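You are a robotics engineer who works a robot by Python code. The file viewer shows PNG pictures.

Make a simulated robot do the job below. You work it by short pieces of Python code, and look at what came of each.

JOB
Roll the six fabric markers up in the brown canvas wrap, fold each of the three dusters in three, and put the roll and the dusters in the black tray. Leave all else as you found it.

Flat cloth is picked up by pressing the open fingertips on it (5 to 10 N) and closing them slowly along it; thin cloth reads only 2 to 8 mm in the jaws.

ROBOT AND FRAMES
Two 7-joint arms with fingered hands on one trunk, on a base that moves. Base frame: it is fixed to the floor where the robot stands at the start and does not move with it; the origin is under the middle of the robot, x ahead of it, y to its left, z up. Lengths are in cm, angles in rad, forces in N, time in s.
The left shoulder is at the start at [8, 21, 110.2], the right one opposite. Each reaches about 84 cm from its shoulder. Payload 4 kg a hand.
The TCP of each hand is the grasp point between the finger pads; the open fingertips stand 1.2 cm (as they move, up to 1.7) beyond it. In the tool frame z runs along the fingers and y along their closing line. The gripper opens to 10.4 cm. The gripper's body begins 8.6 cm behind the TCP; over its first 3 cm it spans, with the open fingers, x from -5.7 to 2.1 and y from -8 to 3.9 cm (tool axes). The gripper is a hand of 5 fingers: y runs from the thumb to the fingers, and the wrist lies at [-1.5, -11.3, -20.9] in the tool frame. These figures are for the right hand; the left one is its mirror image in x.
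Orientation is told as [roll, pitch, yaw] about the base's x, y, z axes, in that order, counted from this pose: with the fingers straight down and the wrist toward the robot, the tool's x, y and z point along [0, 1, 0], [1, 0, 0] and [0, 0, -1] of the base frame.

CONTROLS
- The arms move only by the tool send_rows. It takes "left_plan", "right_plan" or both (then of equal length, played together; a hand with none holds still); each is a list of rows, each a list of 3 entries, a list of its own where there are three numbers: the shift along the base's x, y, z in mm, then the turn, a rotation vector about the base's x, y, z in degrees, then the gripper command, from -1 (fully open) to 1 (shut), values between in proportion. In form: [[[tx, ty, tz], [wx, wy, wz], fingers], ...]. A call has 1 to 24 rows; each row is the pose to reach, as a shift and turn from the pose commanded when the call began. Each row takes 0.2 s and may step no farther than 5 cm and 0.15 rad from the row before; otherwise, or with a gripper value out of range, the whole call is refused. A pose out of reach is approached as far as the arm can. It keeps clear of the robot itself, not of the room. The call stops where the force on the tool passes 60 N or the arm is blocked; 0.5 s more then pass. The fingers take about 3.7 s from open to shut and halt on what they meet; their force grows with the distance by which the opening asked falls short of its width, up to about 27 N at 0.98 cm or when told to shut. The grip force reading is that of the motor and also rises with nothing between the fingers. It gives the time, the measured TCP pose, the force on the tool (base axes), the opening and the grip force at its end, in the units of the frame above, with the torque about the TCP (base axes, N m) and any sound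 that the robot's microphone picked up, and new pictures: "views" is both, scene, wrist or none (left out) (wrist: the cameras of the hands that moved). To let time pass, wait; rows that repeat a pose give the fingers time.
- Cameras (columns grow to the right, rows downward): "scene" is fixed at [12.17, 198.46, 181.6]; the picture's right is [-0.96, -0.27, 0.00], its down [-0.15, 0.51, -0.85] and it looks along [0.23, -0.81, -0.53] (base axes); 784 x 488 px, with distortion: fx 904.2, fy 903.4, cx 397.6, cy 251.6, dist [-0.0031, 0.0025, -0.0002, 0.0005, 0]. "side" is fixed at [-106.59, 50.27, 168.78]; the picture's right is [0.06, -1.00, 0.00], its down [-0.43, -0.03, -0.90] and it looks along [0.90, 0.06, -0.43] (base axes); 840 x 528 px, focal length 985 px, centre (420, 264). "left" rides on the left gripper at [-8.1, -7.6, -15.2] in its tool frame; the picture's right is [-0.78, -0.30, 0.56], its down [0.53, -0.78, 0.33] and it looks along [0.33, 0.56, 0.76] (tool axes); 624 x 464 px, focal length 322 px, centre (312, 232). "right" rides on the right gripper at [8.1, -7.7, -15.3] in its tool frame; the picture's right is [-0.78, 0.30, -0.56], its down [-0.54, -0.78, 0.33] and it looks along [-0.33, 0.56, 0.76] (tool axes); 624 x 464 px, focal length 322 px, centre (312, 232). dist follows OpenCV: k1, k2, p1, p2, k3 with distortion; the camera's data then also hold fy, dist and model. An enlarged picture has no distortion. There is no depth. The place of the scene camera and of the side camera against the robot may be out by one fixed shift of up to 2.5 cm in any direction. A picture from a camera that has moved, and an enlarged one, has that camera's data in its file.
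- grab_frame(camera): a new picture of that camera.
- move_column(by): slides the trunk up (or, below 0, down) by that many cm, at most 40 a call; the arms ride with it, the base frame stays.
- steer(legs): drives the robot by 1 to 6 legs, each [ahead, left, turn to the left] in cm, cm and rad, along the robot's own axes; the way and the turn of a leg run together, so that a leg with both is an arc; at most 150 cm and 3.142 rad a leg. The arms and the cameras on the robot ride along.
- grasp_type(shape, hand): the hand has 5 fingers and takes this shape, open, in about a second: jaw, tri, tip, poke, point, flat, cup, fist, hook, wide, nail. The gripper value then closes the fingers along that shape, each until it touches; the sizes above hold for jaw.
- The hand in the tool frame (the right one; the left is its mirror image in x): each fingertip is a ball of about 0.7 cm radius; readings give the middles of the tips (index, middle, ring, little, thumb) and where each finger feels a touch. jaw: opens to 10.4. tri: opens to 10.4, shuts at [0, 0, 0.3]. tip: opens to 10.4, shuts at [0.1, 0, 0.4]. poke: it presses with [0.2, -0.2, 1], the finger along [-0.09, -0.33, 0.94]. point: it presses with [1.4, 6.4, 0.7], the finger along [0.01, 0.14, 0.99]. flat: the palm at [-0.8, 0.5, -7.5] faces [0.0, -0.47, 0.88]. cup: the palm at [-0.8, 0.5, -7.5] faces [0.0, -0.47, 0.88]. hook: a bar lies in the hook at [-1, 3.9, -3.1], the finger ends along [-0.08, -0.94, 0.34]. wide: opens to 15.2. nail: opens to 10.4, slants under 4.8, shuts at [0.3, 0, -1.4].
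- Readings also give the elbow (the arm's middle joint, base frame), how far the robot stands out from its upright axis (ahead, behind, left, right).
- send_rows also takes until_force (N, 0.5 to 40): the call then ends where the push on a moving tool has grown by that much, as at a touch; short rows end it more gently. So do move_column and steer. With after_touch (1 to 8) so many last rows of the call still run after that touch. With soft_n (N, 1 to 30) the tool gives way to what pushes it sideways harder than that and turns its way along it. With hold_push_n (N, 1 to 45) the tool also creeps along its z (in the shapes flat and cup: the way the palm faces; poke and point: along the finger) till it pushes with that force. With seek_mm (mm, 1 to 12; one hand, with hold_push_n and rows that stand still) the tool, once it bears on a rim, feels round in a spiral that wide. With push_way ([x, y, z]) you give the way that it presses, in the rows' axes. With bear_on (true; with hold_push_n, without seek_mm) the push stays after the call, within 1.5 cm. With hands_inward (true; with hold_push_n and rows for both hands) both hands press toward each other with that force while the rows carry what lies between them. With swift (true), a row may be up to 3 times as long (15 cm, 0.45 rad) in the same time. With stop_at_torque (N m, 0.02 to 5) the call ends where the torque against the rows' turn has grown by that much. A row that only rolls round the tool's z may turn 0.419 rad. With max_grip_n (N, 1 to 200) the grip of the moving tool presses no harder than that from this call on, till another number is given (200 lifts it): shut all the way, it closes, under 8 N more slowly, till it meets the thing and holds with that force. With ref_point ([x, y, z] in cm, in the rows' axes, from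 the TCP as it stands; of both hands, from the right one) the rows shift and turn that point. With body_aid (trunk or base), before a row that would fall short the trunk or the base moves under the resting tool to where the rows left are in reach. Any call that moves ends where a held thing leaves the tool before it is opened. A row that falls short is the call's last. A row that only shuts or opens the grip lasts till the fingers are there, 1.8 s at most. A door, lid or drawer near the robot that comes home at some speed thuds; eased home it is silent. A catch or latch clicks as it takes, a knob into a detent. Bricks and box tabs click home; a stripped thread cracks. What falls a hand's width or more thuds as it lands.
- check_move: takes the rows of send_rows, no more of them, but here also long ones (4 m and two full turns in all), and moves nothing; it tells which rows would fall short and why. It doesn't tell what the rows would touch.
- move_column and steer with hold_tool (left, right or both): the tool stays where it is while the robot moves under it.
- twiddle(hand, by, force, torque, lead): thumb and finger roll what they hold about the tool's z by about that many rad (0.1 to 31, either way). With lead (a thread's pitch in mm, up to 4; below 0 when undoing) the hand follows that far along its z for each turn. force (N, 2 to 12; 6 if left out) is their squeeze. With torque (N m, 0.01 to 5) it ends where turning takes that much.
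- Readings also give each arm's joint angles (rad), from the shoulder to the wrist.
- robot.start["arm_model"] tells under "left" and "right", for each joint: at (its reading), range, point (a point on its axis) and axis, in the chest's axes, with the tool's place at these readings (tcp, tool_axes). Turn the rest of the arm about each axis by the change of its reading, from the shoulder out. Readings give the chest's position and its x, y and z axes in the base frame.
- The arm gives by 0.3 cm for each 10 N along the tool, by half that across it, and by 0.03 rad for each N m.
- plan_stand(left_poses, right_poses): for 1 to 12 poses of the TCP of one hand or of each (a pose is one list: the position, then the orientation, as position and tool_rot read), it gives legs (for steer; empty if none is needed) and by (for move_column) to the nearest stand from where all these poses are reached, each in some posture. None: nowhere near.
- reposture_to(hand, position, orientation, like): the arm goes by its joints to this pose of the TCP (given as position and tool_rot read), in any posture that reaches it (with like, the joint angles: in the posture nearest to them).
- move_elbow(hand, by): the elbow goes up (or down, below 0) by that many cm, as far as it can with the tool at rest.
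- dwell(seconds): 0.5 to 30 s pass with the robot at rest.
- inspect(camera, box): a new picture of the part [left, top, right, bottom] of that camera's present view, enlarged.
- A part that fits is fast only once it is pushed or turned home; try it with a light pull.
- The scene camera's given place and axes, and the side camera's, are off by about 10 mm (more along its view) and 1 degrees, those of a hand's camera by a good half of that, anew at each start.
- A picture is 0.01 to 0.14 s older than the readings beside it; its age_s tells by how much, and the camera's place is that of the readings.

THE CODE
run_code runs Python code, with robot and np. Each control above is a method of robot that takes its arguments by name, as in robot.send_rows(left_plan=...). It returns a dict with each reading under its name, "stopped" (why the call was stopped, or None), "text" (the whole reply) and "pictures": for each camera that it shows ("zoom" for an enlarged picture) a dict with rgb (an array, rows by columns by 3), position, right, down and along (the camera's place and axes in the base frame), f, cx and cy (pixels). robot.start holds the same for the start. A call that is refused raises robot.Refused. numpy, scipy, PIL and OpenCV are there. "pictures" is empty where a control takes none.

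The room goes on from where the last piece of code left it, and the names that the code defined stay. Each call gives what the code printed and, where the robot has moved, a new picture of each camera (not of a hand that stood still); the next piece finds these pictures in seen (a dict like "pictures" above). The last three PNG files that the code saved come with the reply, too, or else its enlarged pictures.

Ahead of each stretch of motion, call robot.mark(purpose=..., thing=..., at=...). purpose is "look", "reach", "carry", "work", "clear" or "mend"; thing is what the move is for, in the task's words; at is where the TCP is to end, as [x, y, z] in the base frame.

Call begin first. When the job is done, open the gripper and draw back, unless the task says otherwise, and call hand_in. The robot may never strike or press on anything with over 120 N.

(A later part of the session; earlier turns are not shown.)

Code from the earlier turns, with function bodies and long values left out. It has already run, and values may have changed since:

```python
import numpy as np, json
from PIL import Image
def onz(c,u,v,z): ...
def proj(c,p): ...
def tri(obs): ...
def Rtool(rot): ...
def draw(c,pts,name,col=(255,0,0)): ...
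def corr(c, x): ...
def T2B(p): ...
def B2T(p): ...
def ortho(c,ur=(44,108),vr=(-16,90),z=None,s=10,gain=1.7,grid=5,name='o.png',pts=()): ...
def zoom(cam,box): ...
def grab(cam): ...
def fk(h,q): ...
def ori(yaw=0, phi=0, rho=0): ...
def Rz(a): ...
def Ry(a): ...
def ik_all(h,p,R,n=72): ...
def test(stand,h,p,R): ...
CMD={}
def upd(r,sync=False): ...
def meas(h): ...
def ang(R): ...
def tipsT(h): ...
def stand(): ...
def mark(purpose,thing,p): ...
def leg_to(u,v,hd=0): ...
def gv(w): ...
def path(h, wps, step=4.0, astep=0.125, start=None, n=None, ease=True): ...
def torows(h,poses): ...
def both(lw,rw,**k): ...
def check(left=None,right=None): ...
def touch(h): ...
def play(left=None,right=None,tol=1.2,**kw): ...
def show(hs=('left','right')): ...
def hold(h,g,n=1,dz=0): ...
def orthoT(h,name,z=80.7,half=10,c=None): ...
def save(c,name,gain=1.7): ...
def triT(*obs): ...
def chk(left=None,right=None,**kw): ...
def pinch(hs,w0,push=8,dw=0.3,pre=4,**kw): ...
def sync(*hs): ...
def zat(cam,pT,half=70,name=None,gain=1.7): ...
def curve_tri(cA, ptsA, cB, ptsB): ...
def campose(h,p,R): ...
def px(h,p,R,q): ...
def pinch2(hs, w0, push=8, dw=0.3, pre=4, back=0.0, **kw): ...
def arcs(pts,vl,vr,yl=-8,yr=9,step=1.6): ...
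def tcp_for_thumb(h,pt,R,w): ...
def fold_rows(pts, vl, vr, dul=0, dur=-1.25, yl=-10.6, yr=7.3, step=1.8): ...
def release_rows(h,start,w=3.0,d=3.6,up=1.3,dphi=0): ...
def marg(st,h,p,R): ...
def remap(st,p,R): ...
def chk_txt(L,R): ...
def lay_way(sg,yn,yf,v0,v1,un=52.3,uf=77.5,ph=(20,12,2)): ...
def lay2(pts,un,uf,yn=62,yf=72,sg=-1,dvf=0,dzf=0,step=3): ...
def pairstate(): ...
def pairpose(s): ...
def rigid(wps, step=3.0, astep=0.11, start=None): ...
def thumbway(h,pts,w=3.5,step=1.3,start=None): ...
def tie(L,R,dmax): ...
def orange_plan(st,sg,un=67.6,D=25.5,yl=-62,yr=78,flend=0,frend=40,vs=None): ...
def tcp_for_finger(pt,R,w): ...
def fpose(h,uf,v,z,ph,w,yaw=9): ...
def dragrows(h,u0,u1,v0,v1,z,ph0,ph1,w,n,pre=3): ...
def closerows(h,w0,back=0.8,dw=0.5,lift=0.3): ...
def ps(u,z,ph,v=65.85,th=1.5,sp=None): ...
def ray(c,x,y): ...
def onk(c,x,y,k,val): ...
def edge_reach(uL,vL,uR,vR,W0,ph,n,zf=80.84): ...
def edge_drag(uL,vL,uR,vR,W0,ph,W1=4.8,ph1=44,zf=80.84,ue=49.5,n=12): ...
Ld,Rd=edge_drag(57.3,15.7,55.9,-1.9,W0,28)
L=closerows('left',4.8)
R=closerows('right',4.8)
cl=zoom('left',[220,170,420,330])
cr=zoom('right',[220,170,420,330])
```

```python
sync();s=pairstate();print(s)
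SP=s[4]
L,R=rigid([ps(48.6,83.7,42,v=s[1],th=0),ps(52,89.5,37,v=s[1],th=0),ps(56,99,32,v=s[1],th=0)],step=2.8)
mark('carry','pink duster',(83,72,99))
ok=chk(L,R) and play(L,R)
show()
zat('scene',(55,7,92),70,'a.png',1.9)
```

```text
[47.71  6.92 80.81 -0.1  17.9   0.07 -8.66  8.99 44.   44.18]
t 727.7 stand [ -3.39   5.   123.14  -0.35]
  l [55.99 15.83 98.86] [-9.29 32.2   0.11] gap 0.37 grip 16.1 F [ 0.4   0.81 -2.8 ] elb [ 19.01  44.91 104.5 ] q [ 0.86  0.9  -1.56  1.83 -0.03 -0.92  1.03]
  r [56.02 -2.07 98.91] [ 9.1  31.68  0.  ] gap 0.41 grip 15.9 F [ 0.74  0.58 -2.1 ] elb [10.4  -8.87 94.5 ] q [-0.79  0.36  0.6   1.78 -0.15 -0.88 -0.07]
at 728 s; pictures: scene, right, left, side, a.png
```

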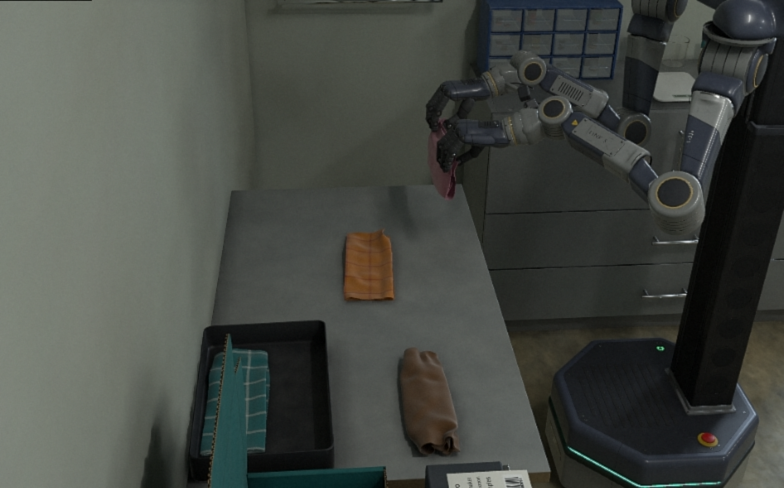

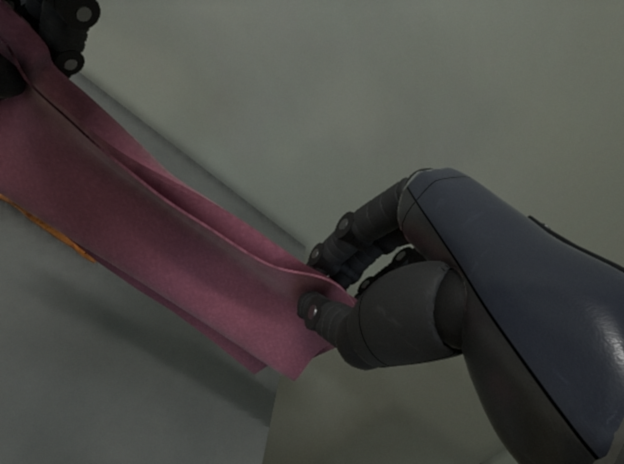

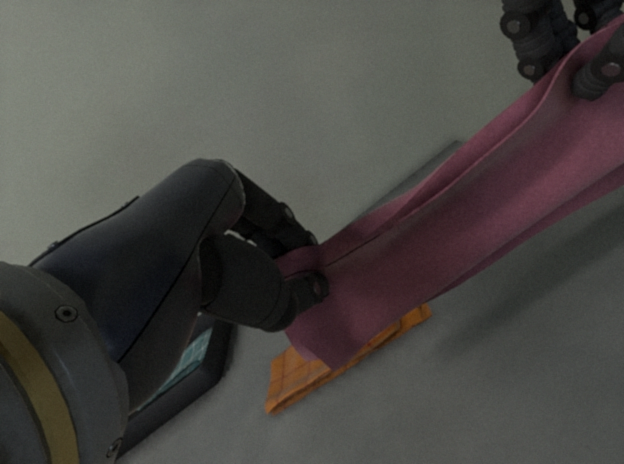

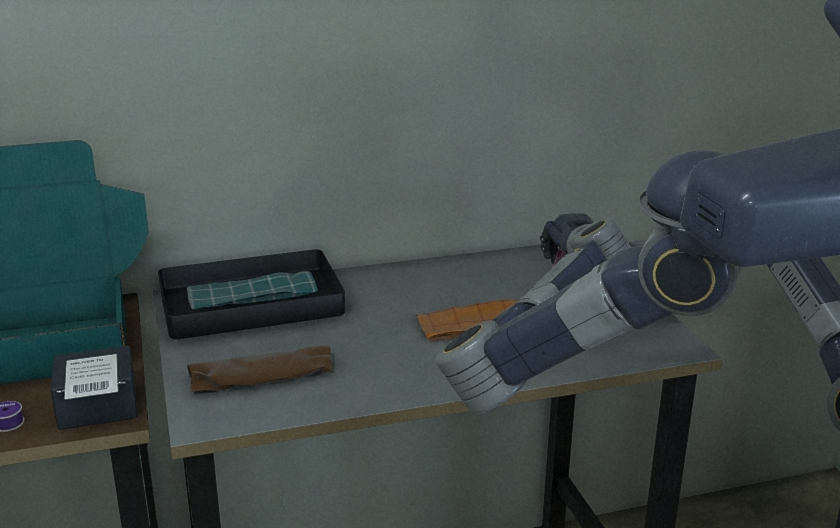

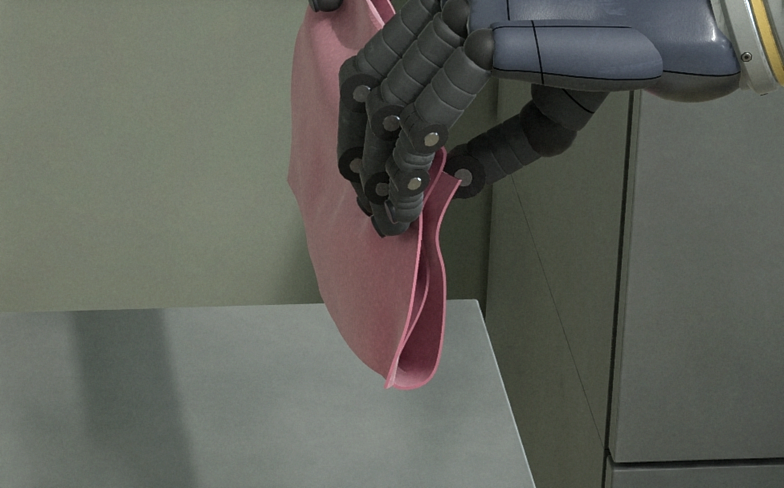

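```python
upd(robot.steer(legs=[leg_to(24,61,0)]),True)
sync();show()
cs=zat('scene',(84,64,93),75,'a.png',2.0)
cl=grab('left');cr=grab('right');save(cl,'b.png',2.2);save(cr,'c.png',2.2)
```

```text
t 731.9 stand [ 24.24  62.07 123.14  -0.29]
  l [83.49 72.85 98.82] [-9.29 32.2   0.11] gap 0.37 grip 16.1 F [-0.83  0.94 -1.6 ] elb [ 46.39 101.79 104.4 ] q [ 0.86  0.9  -1.56  1.83 -0.04 -0.91  1.03]
  r [83.53 54.96 98.91] [ 9.1  31.68  0.  ] gap 0.41 grip 15.7 F [-0.73 -1.44 -1.  ] elb [37.91 48.07 94.5 ] q [-0.79  0.36  0.6   1.78 -0.16 -0.88 -0.07]
at 732 s; pictures: scene, right, left, side, a.png, b.png, c.png
```

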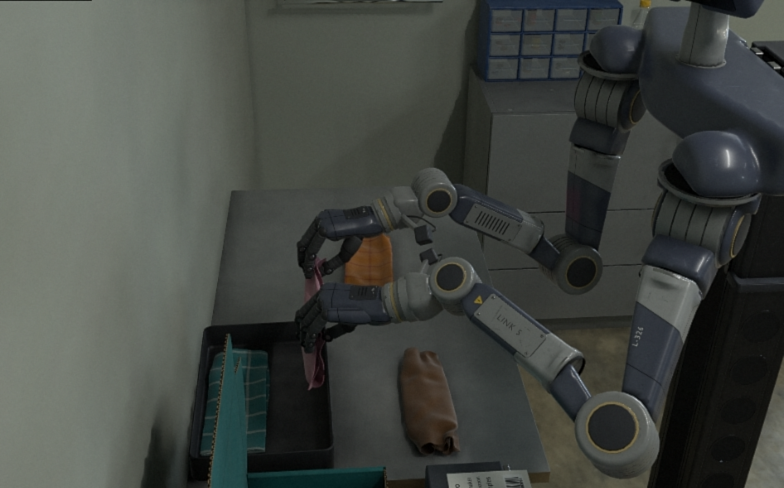

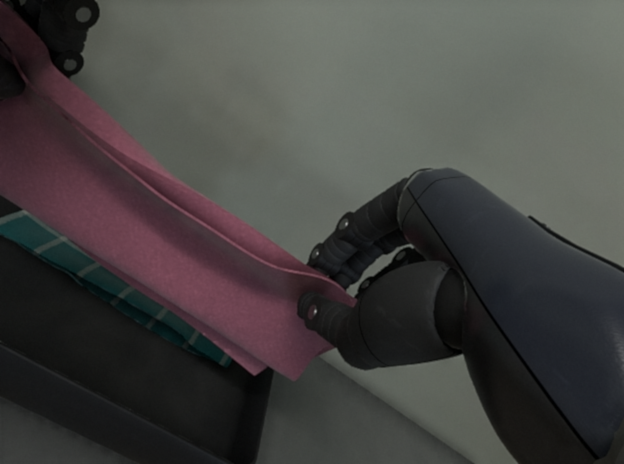

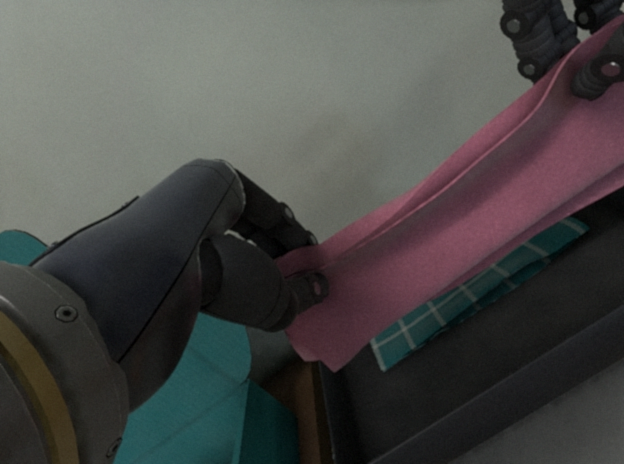

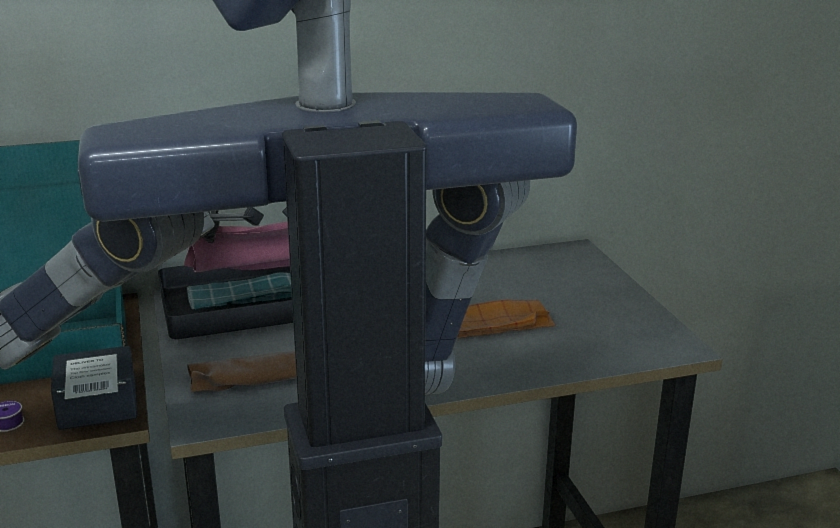

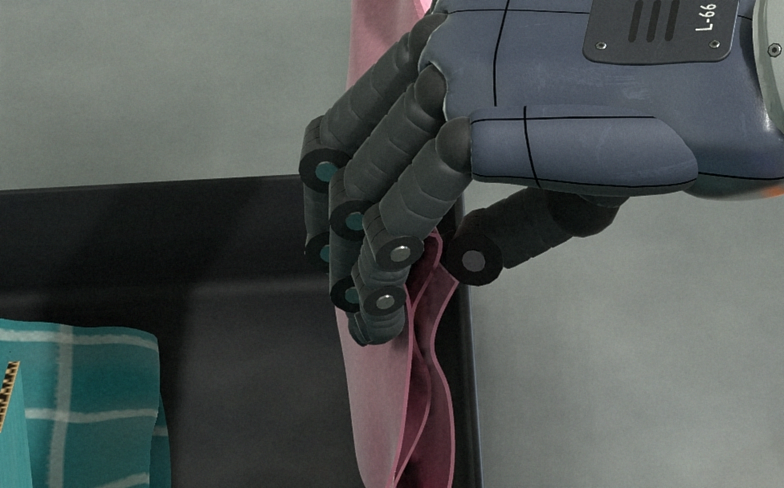

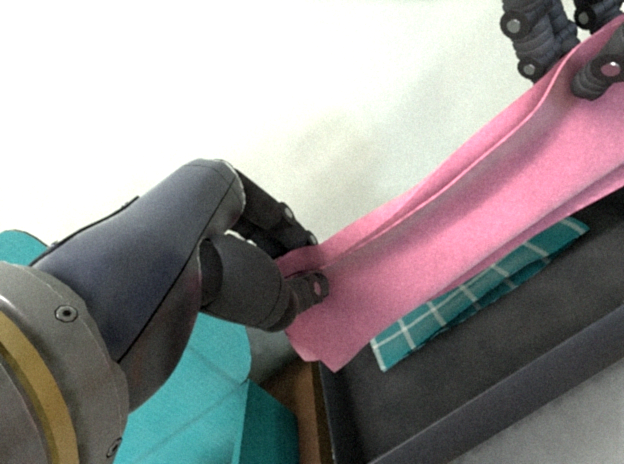

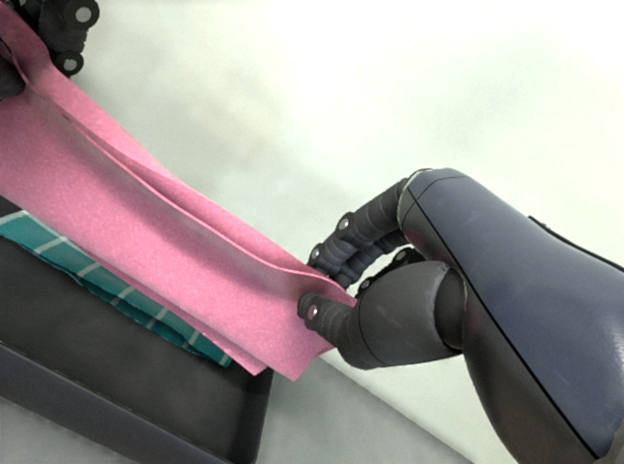

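```python
for v in (52.3,52.8,53.3): print('top hem R',onk(cr,253,374,1,v))
for v in (50.5,51,51.5): print('fold R',onk(cr,294,379,1,v))
cs=zat('scene',(84,70,92),50,'a.png',2.0)
for v in (76,76.7,77.4): print('L',onk(cl,334,372,1,v),onk(cl,304,360,1,v+0.5))
cd=zat('side',(84,70,94),60,'b.png',2.0)
```

```text
top hem R [87.75 52.3  87.14]
top hem R [86.6  52.8  88.38]
top hem R [85.45 53.3  89.61]
fold R [86.09 50.5  90.71]
fold R [85.23 51.   91.54]
fold R [84.36 51.5  92.38]
L [82.4  76.   93.15] [81.92 76.5  95.73]
L [83.7  76.7  91.95] [83.11 77.2  94.79]
L [85.   77.4  90.75] [84.3  77.9  93.85]
at 732 s; pictures: a.png, b.png
```

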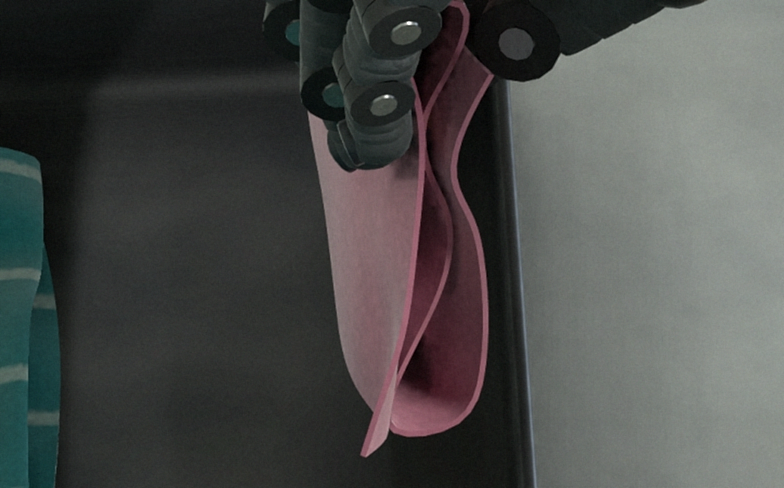

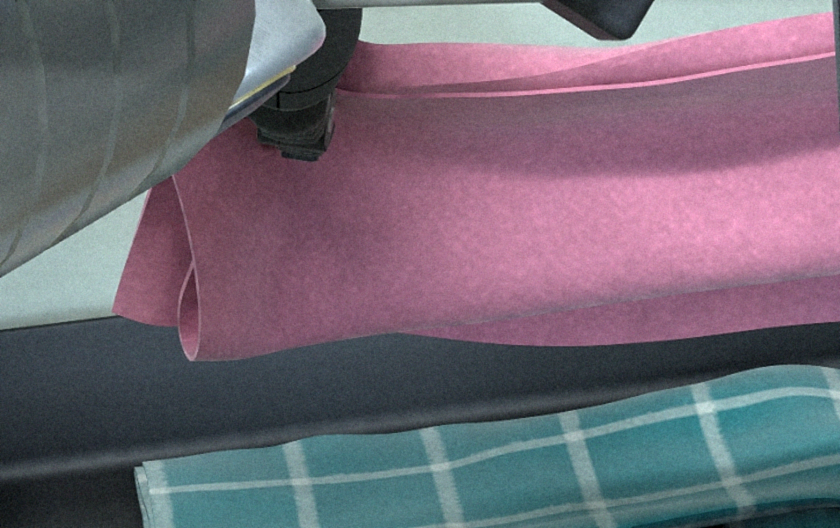

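```python
sync()
def pp(uL,uR,z,ph,v=65.3,dz=0):
    th=np.degrees(np.arcsin((uR-uL)/SP))
    return [(uL+uR)/2,v,z,th,SP,dz,-9+th,9+th,ph,ph]
L,R=rigid([pp(95,94.8,98,32,v=64.8),pp(99.6,99.1,94,32),pp(100.2,99.0,91.2,32)],step=2.8)
L2,R2=rigid([pp(100.1,97.7,88.7,32),pp(98.3,96.1,86.4,30),pp(96.4,94.6,84.4,28),pp(95.1,93.5,83.15,26)],step=1.4,start=pp(100.2,99.0,91.2,32))
print(len(L),len(L2),chk_txt(L+L2,R+R2)[:300])
mark('carry','pink duster',L2[-1][0])
if chk(L+L2,R+R2): play(L+L2,R+R2)
show()
cs=zoom('scene',[195,325,315,480]);save(cs,'a.png',2.6)
cl=zoom('left',[280,40,620,330]);save(cl,'b.png',3)
cr=zoom('right',[20,40,380,340]);save(cr,'c.png',3)
```

```text
9 9 every row is in reach
t 736.1 stand [ 24.24  62.08 123.14  -0.29]
  l [95.09 74.18 83.19] [-13.81  25.9   -0.29] gap 0.37 grip 15.9 F [0.25 0.97 0.6 ] elb [ 51.88  96.08 104.4 ] q [ 0.52  0.9  -1.46  0.98  0.07 -0.32  0.99]
  r [93.47 56.34 83.19] [ 3.72 26.18 -0.29] gap 0.41 grip 15.9 F [ 1.02 -1.01  1.  ] elb [43.86 52.19 97.9 ] q [-0.69  0.62  0.75  0.99 -0.44 -0.38  0.03]
at 736 s; pictures: scene, right, left, side, a.png, b.png, c.png
```

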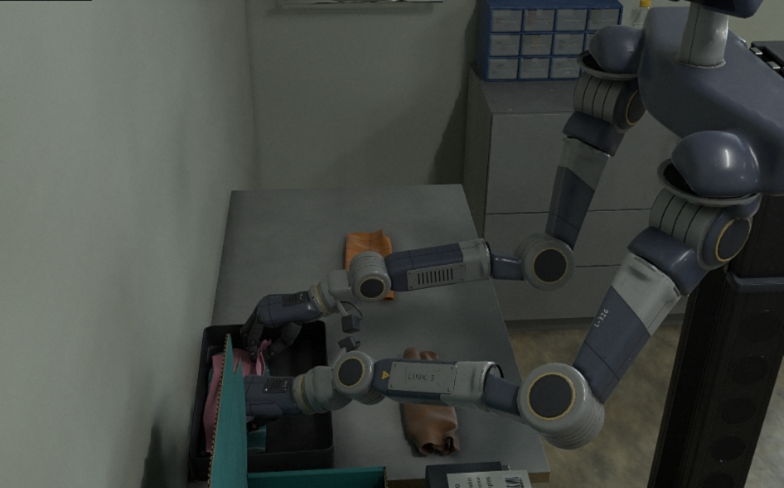

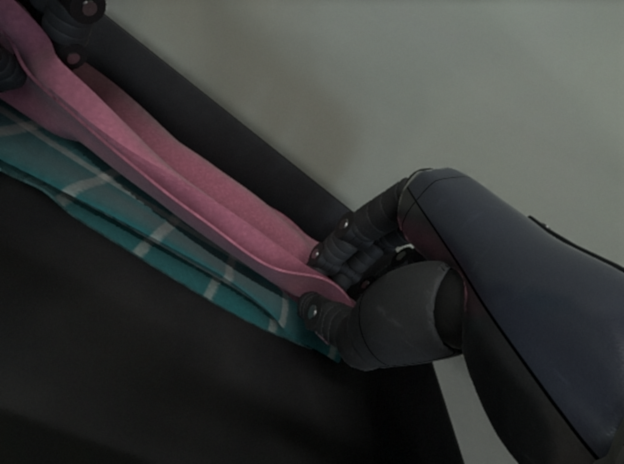

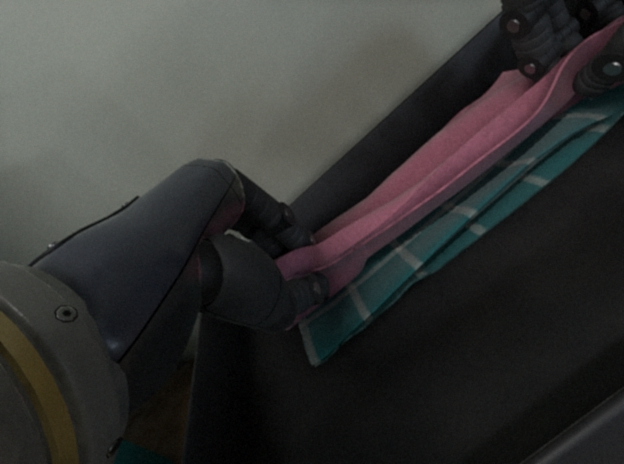

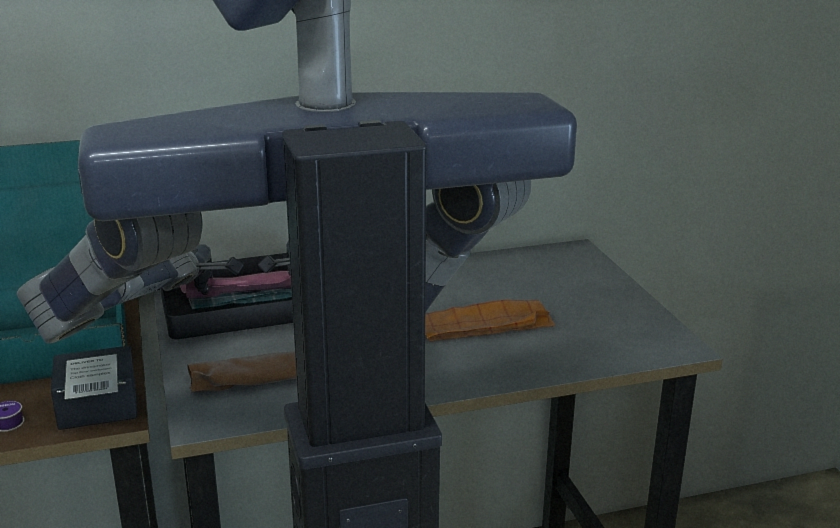

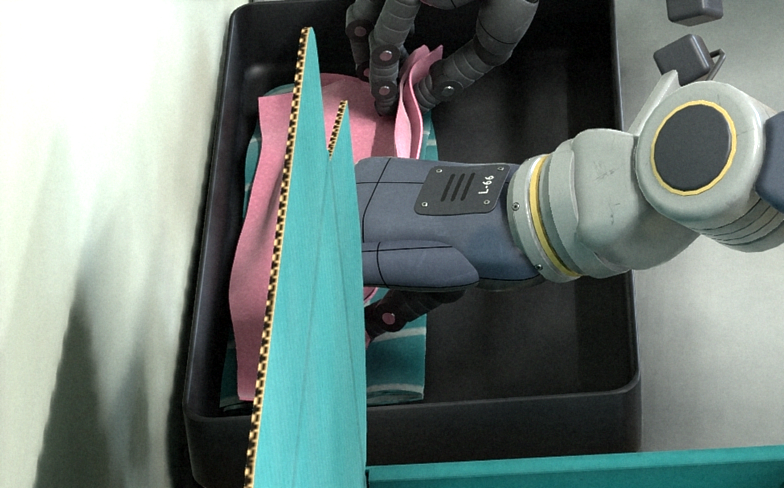

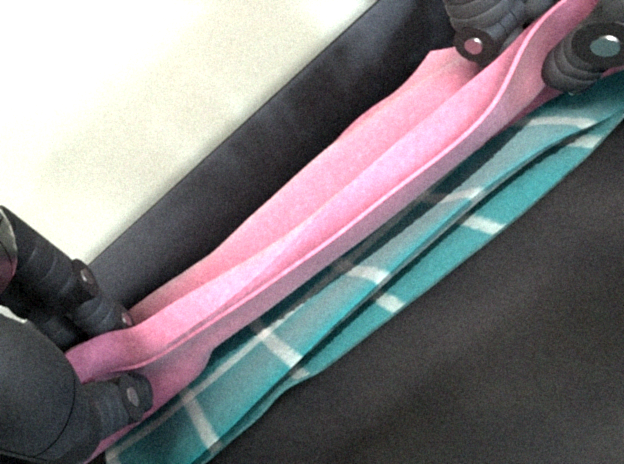

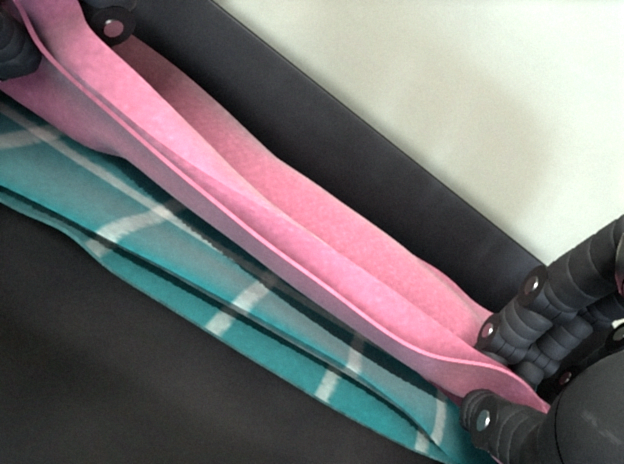

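```python
def release2(h,p,Q,w1=3.8,back=2.4,rise=7.5):
    a=ang(Q);y=Q[:,1];yh=y.copy();yh[2]=0;yh/=np.linalg.norm(yh);rows=[]
    for w in np.linspace(0.5,w1,7)[1:]:
        dw=w-0.5;s=dw/(w1-0.5)
        rows.append((p-y*dw/2+np.array([0,0,dw*y[2]+0.25*s]),Q,gv(w+0.3)))
    q=rows[-1][0]
    rows+=path(h,[(q-yh*back+[0,0,0.7],ori(a[0],a[1]-6),gv(4.1)),(q-yh*(back+1.2)+[0,0,rise*0.5],ori(a[0],a[1]-12),gv(4.1)),(q-yh*(back+2.5)+[0,0,rise],ori(a[0],a[1]-16),gv(4.1))],step=2.0,start=rows[-1])
    return rows
L1,R1=rigid([pp(94.1,93.3,83.1,26)],step=0.5)
Lr=release2('left',*L1[-1][:2]);Rr_=release2('right',*R1[-1][:2])
for p,Q,g in Rr_:
    w=(1-g)*5.2;print(np.round(p,1),np.round(p+Q@np.array([0,-(w/2+0.8),0.3]),1),np.round(p+Q@np.array([0,-7,-8.6]),1))
if chk(L1+Lr,R1+Rr_):
    mark('carry','pink duster',L1[-1][0]);play(L1,R1)
    mark('clear','pink duster',Lr[-1][0]);play(Lr,Rr_)
show()
c=zoom('scene',[170,310,350,488]);save(c,'a.png',2.4)
cl=grab('left');cr=grab('right');save(cl,'b.png',2.6);save(cr,'c.png',2.6)
```

```text
[93.1 56.3 83.3] [91.9 56.2 82.3] [83.1 55.2 87.9]
[92.8 56.3 83.4] [91.4 56.1 82.4] [82.8 55.2 88.1]
[92.6 56.3 83.6] [90.9 56.1 82.4] [82.6 55.1 88.2]
[92.3 56.2 83.7] [90.4 56.  82.5] [82.3 55.1 88.4]
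[92.1 56.2 83.9] [89.9 56.  82.5] [82.1 55.1 88.6]
[91.8 56.2 84.1] [89.4 55.9 82.6] [81.8 55.1 88.7]
[90.9 56.1 84.2] [88.4 55.8 82.7] [81.  55.  89.2]
[89.2 55.9 85.1] [86.6 55.6 83.9] [79.8 54.8 90.9]
[88.5 55.8 86.9] [85.9 55.5 85.9] [79.5 54.8 93.3]
[87.9 55.8 88.8] [85.2 55.4 87.9] [79.2 54.8 95.6]
[87.3 55.7 90.6] [84.5 55.4 89.8] [78.8 54.7 97.7]
[87.  55.6 91.6] [84.2 55.3 90.8] [78.6 54.7 98.8]
t 740.3 stand [ 24.24  62.08 123.1   -0.29]
  l [87.81 75.49 91.62] [-11.58  10.31  -0.11] gap 4.14 grip 0.0 F [ 0.33  1.79 -1.4 ] elb [ 52.53 101.7  111.  ] q [ 0.69  1.16 -1.56  1.43  0.62 -0.85  0.77]
  r [86.96 55.63 91.61] [ 6.24 10.08 -0.11] gap 4.07 grip 0.1 F [ 0.39 -0.99 -1.9 ] elb [44.45 52.62 98.3 ] q [-0.7   0.65  0.64  1.4  -0.33 -1.1  -0.09]
at 740 s; pictures: scene, right, left, side, a.png, b.png, c.png
```

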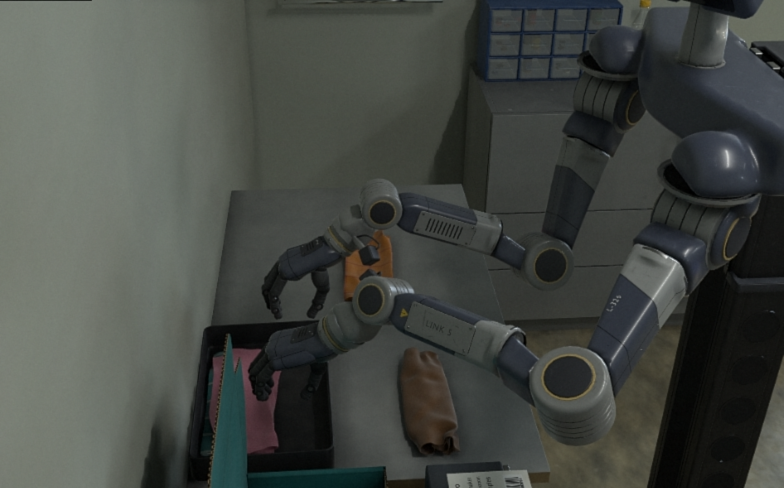

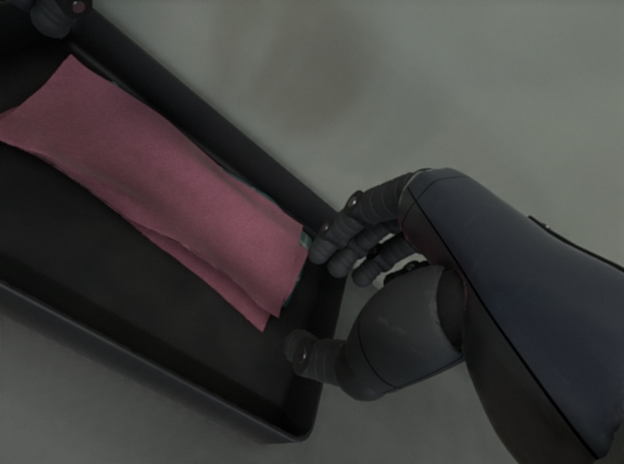

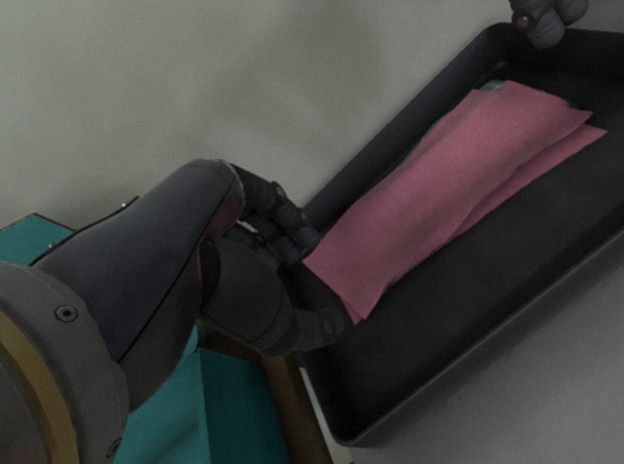

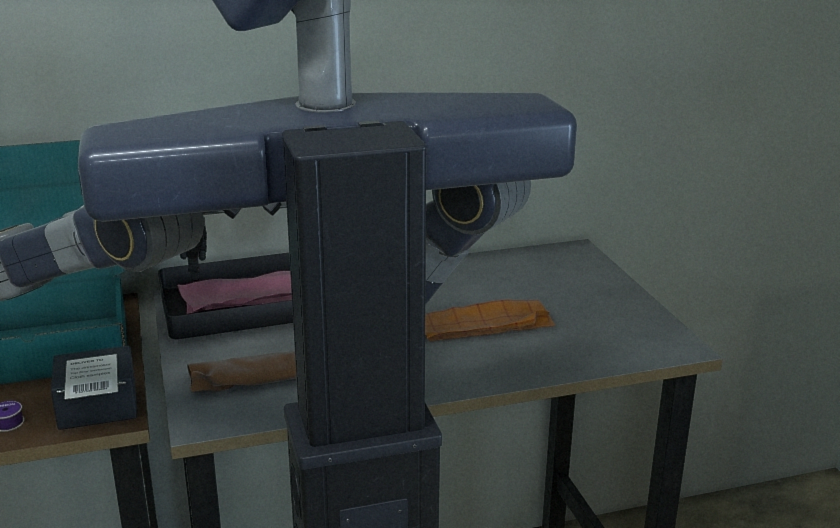

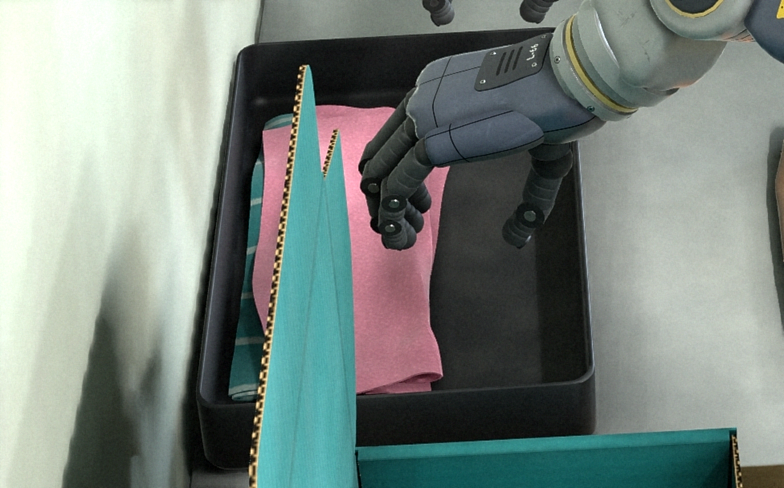

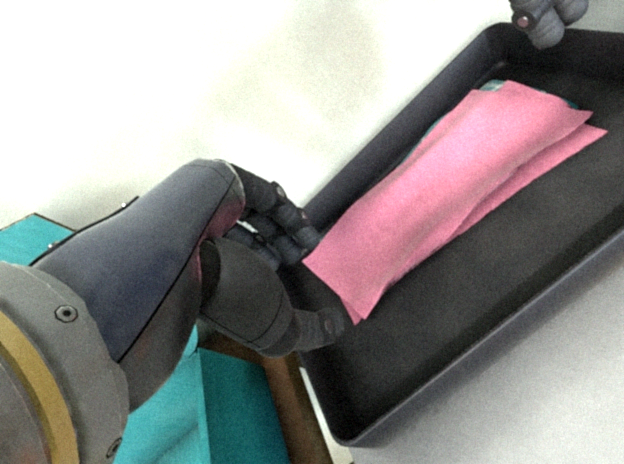

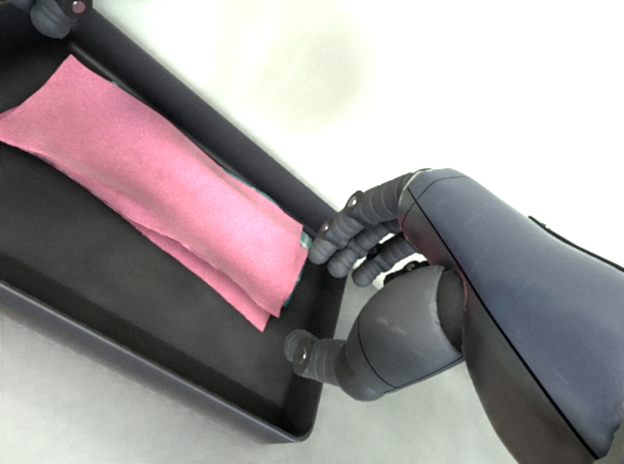

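```python
a=ortho(cl,ur=(80,106),vr=(48,84),s=15,grid=2,gain=2.8,z=81.8,name=None)
b=ortho(cr,ur=(80,106),vr=(48,84),s=15,grid=2,gain=2.8,z=81.8,name=None)
Image.fromarray(np.hstack([a,b])).save('c.png')
mark('reach','orange duster',(69,33,81.5))
upd(robot.steer(legs=[leg_to(-1.5,24.5,0)]),True)
sync();show()
cl=zoom('left',[200,60,624,400]);cr=zoom('right',[0,60,424,400])
a=ortho(cl,ur=(64,82),vr=(7,41),s=26,grid=2,gain=2.2,z=80.1,name=None)
b=ortho(cr,ur=(64,82),vr=(7,41),s=26,grid=2,gain=2.2,z=80.1,name=None)
Image.fromarray(np.vstack([a,b])).save('a.png')
ortho(zat('scene',(72,24,80.5),70),ur=(64,82),vr=(7,41),s=26,grid=2,gain=1.9,z=81,name='b.png');
```

```text
t 743.6 stand [ -0.37  24.02 123.1    0.4 ]
  l [63.08 38.98 91.56] [-10.49  10.08   0.11] gap 4.14 grip 0.0 F [ 0.53  2.04 -1.  ] elb [ 27.39  64.53 111.  ] q [ 0.69  1.16 -1.56  1.42  0.62 -0.85  0.77]
  r [62.56 19.07 91.56] [ 7.33 10.2  -0.11] gap 4.07 grip 0.2 F [ 0.03 -0.22  0.2 ] elb [20.09 15.28 98.3 ] q [-0.7   0.65  0.64  1.4  -0.32 -1.1  -0.09]
at 744 s; pictures: scene, right, left, side, c.png, a.png, b.png
```

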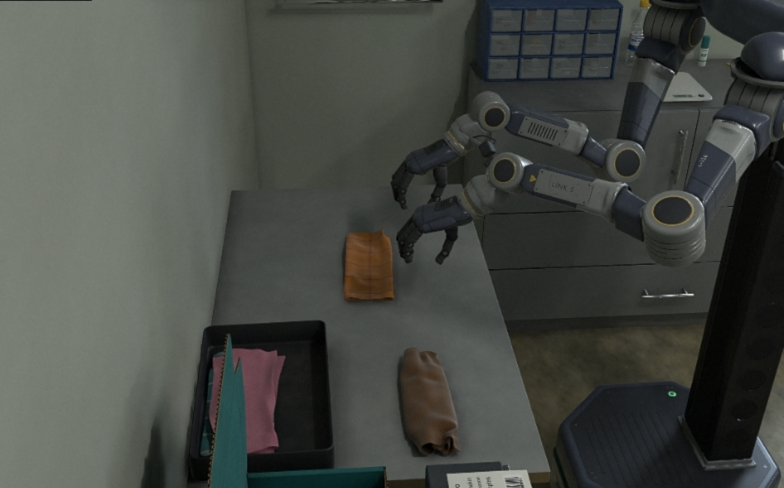

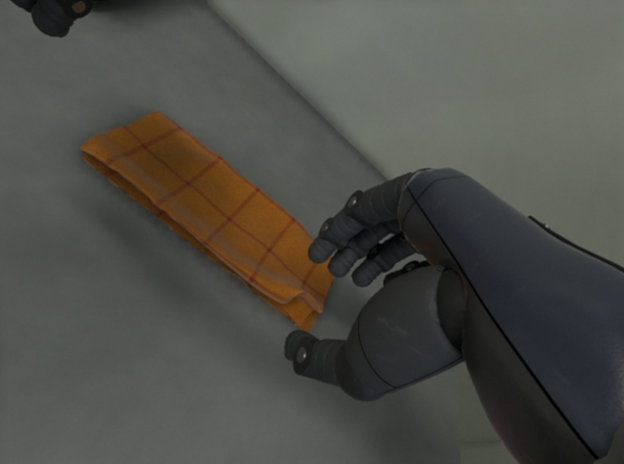

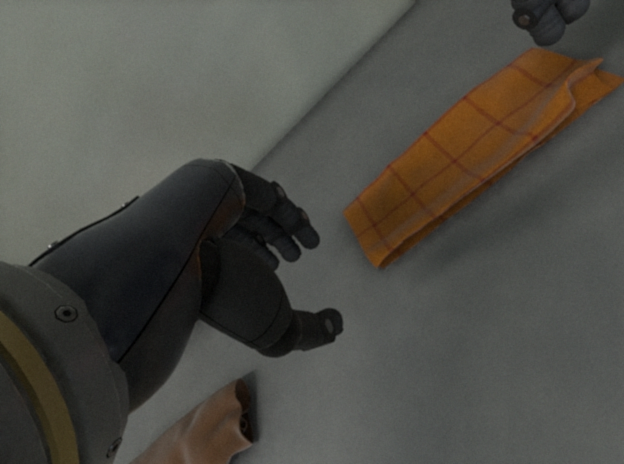

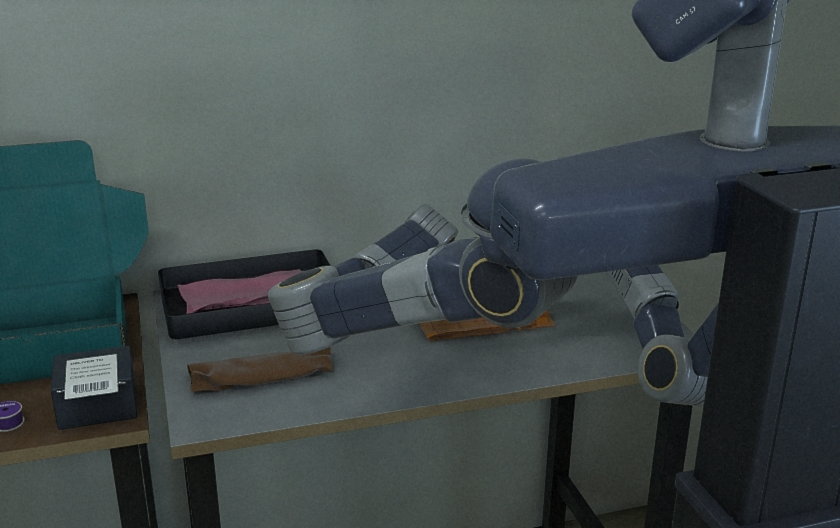

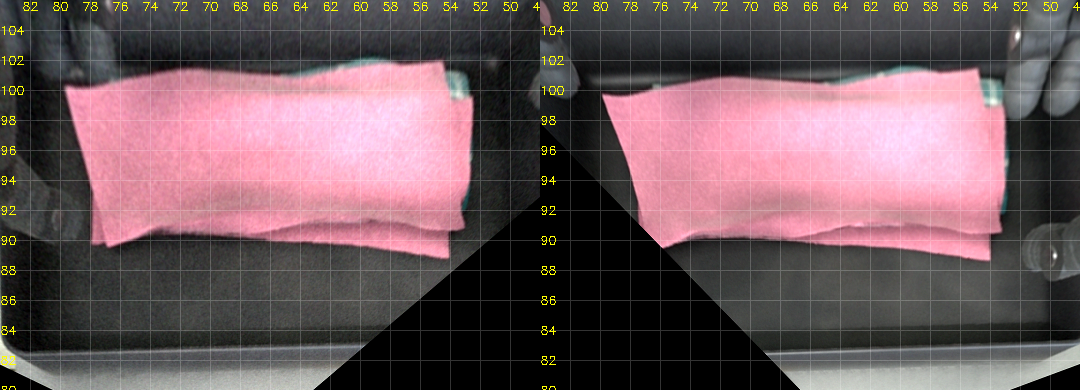

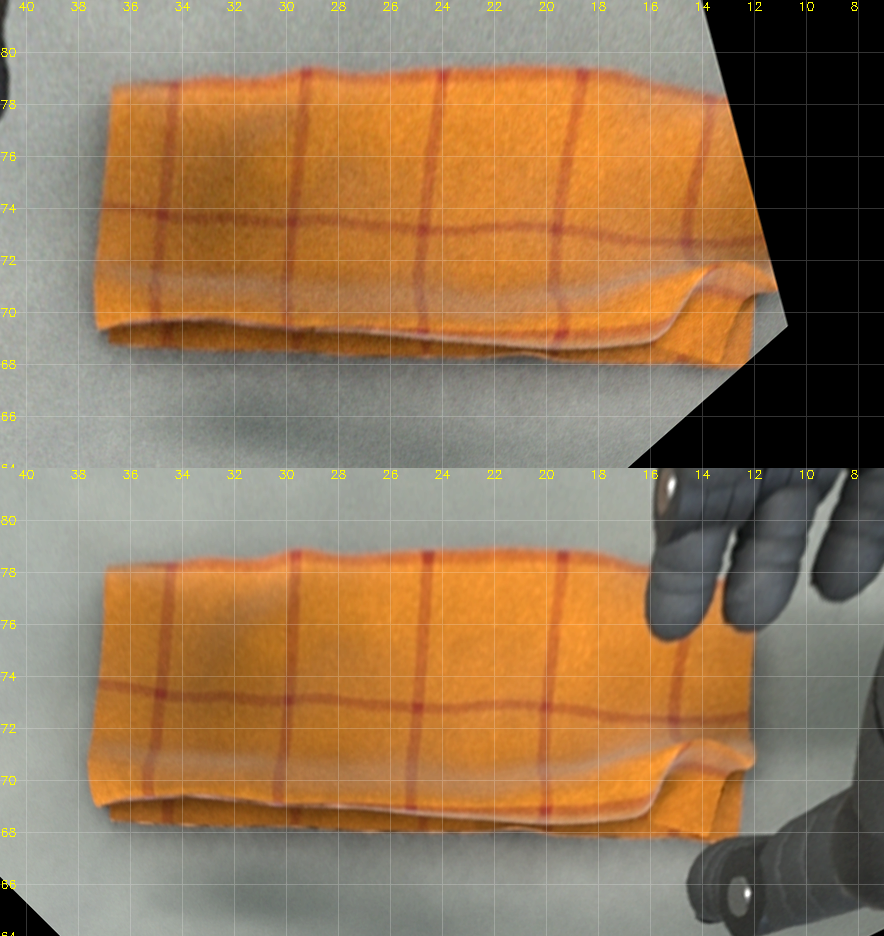

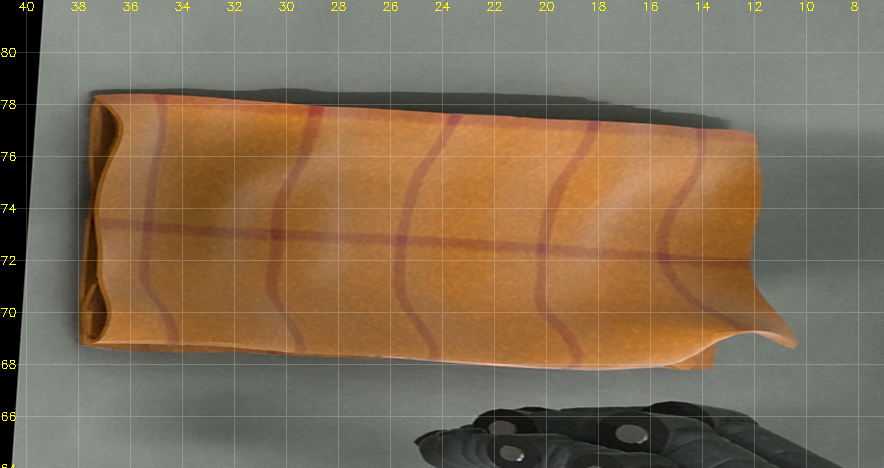

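```python
W=4.8
def orange_rows(ph1):
    out=[];dr=[]
    for h,u,v in (('left',71.6,33.2),('right',71.05,15.8)):
        rows=[(p,Q,gv(W)) for p,Q,g in path(h,[fpose(h,u-0.8,v,86,0,W),fpose(h,u,v,81.8,-4,W)],step=2.6,n=8)]
        rows+=[fpose(h,u,v,81.2,-4,W),fpose(h,u,v,80.9,-4,W)]
        out.append(rows)
        us=np.r_[np.interp([0.04,0.12,0.23,0.35,0.47,0.59,0.71,0.82,0.92,1],[0,1],[u,54.0]),53.2,52.5,51.8,51.2,50.6,50.1,49.7,49.5]
        phs=np.r_[[-4]*9,-2,np.linspace(-2,ph1,9)[1:]]
        dr.append([fpose(h,a,v,np.interp(b,[-4,44],[80.9,80.84]),b,W) for a,b in zip(us,phs)])
    return out,dr
for ph1 in (44,41):
    (L,R),(Ld,Rd)=orange_rows(ph1)
    print(ph1,chk_txt(L+Ld,R+Rd)[:400])
for p,Q,g in Ld[7:]:print(np.round(p+Q@np.array([0,-(W/2+0.8),0.3]),2))
```

```text
44 every row is in reach
41 every row is in reach
[50.91 34.19 81.39]
[49.15 34.19 81.39]
[47.73 34.19 81.17]
[46.94 34.19 80.57]
[46.29 34.18 79.97]
[45.71 34.17 79.38]
[45.27 34.14 78.8 ]
[44.89 34.1  78.24]
[44.66 34.06 77.7 ]
[44.57 34.01 77.19]
[44.73 33.95 76.72]
at 744 s; pictures: scene, side
```

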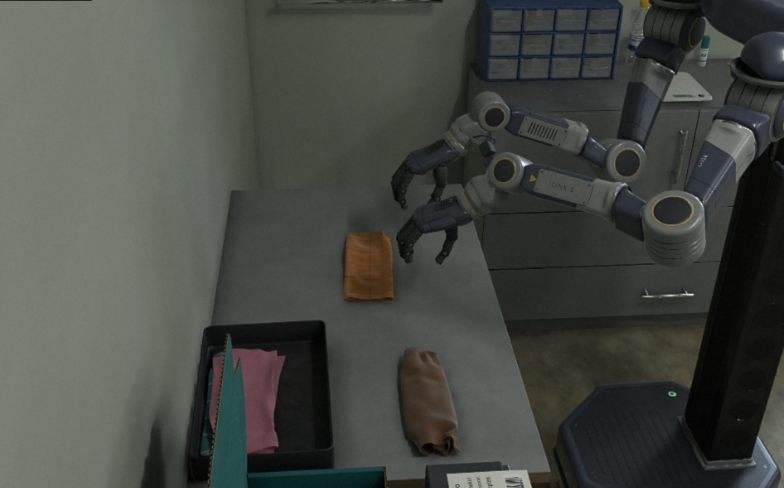

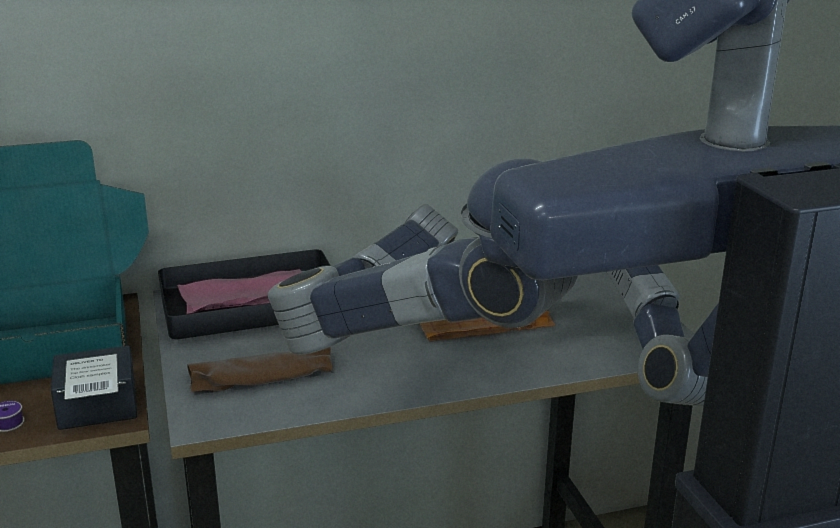

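```python
(L,R),(Ld,Rd)=orange_rows(44)
mark('reach','orange duster',L[-1][0])
play(L,R)
show();print(tipsT('left'));print(tipsT('right'));print(CMD['left'][0],CMD['right'][0])
cl=zoom('left',[220,170,420,330]);save(cl,'b.png',2.4)
cr=zoom('right',[220,170,420,330]);save(cr,'c.png',2.4)
```

```text
t 746.1 stand [ -0.37  24.02 123.12   0.4 ]
  l [68.56 33.63 81.56] [-9.12 -3.78  0.11] gap 4.76 grip 0.1 F [0.24 0.66 1.9 ] elb [ 34.    52.25 110.6 ] q [ 0.17  1.15 -1.46  0.66  0.95 -0.77  0.48]
  r [68.01 15.27 81.6 ] [ 9.1  -3.78  0.11] gap 4.78 grip 0.1 F [1.48 0.85 2.9 ] elb [ 28.1   13.02 102.9 ] q [-0.39  0.89  0.61  0.74 -0.35 -0.95 -0.19]
[[71.34 32.6  80.92]
 [71.79 34.26 80.97]
 [72.18 35.81 81.41]
 [72.49 37.29 82.56]
 [65.42 34.13 81.48]]
[[71.01 16.44 80.99]
 [71.26 14.64 81.11]
 [71.44 13.   81.38]
 [72.03 11.53 82.7 ]
 [64.85 14.61 81.5 ]]
[68.52 33.69 81.47] [67.97 15.31 81.47]
at 746 s; pictures: scene, right, left, side, b.png, c.png
```

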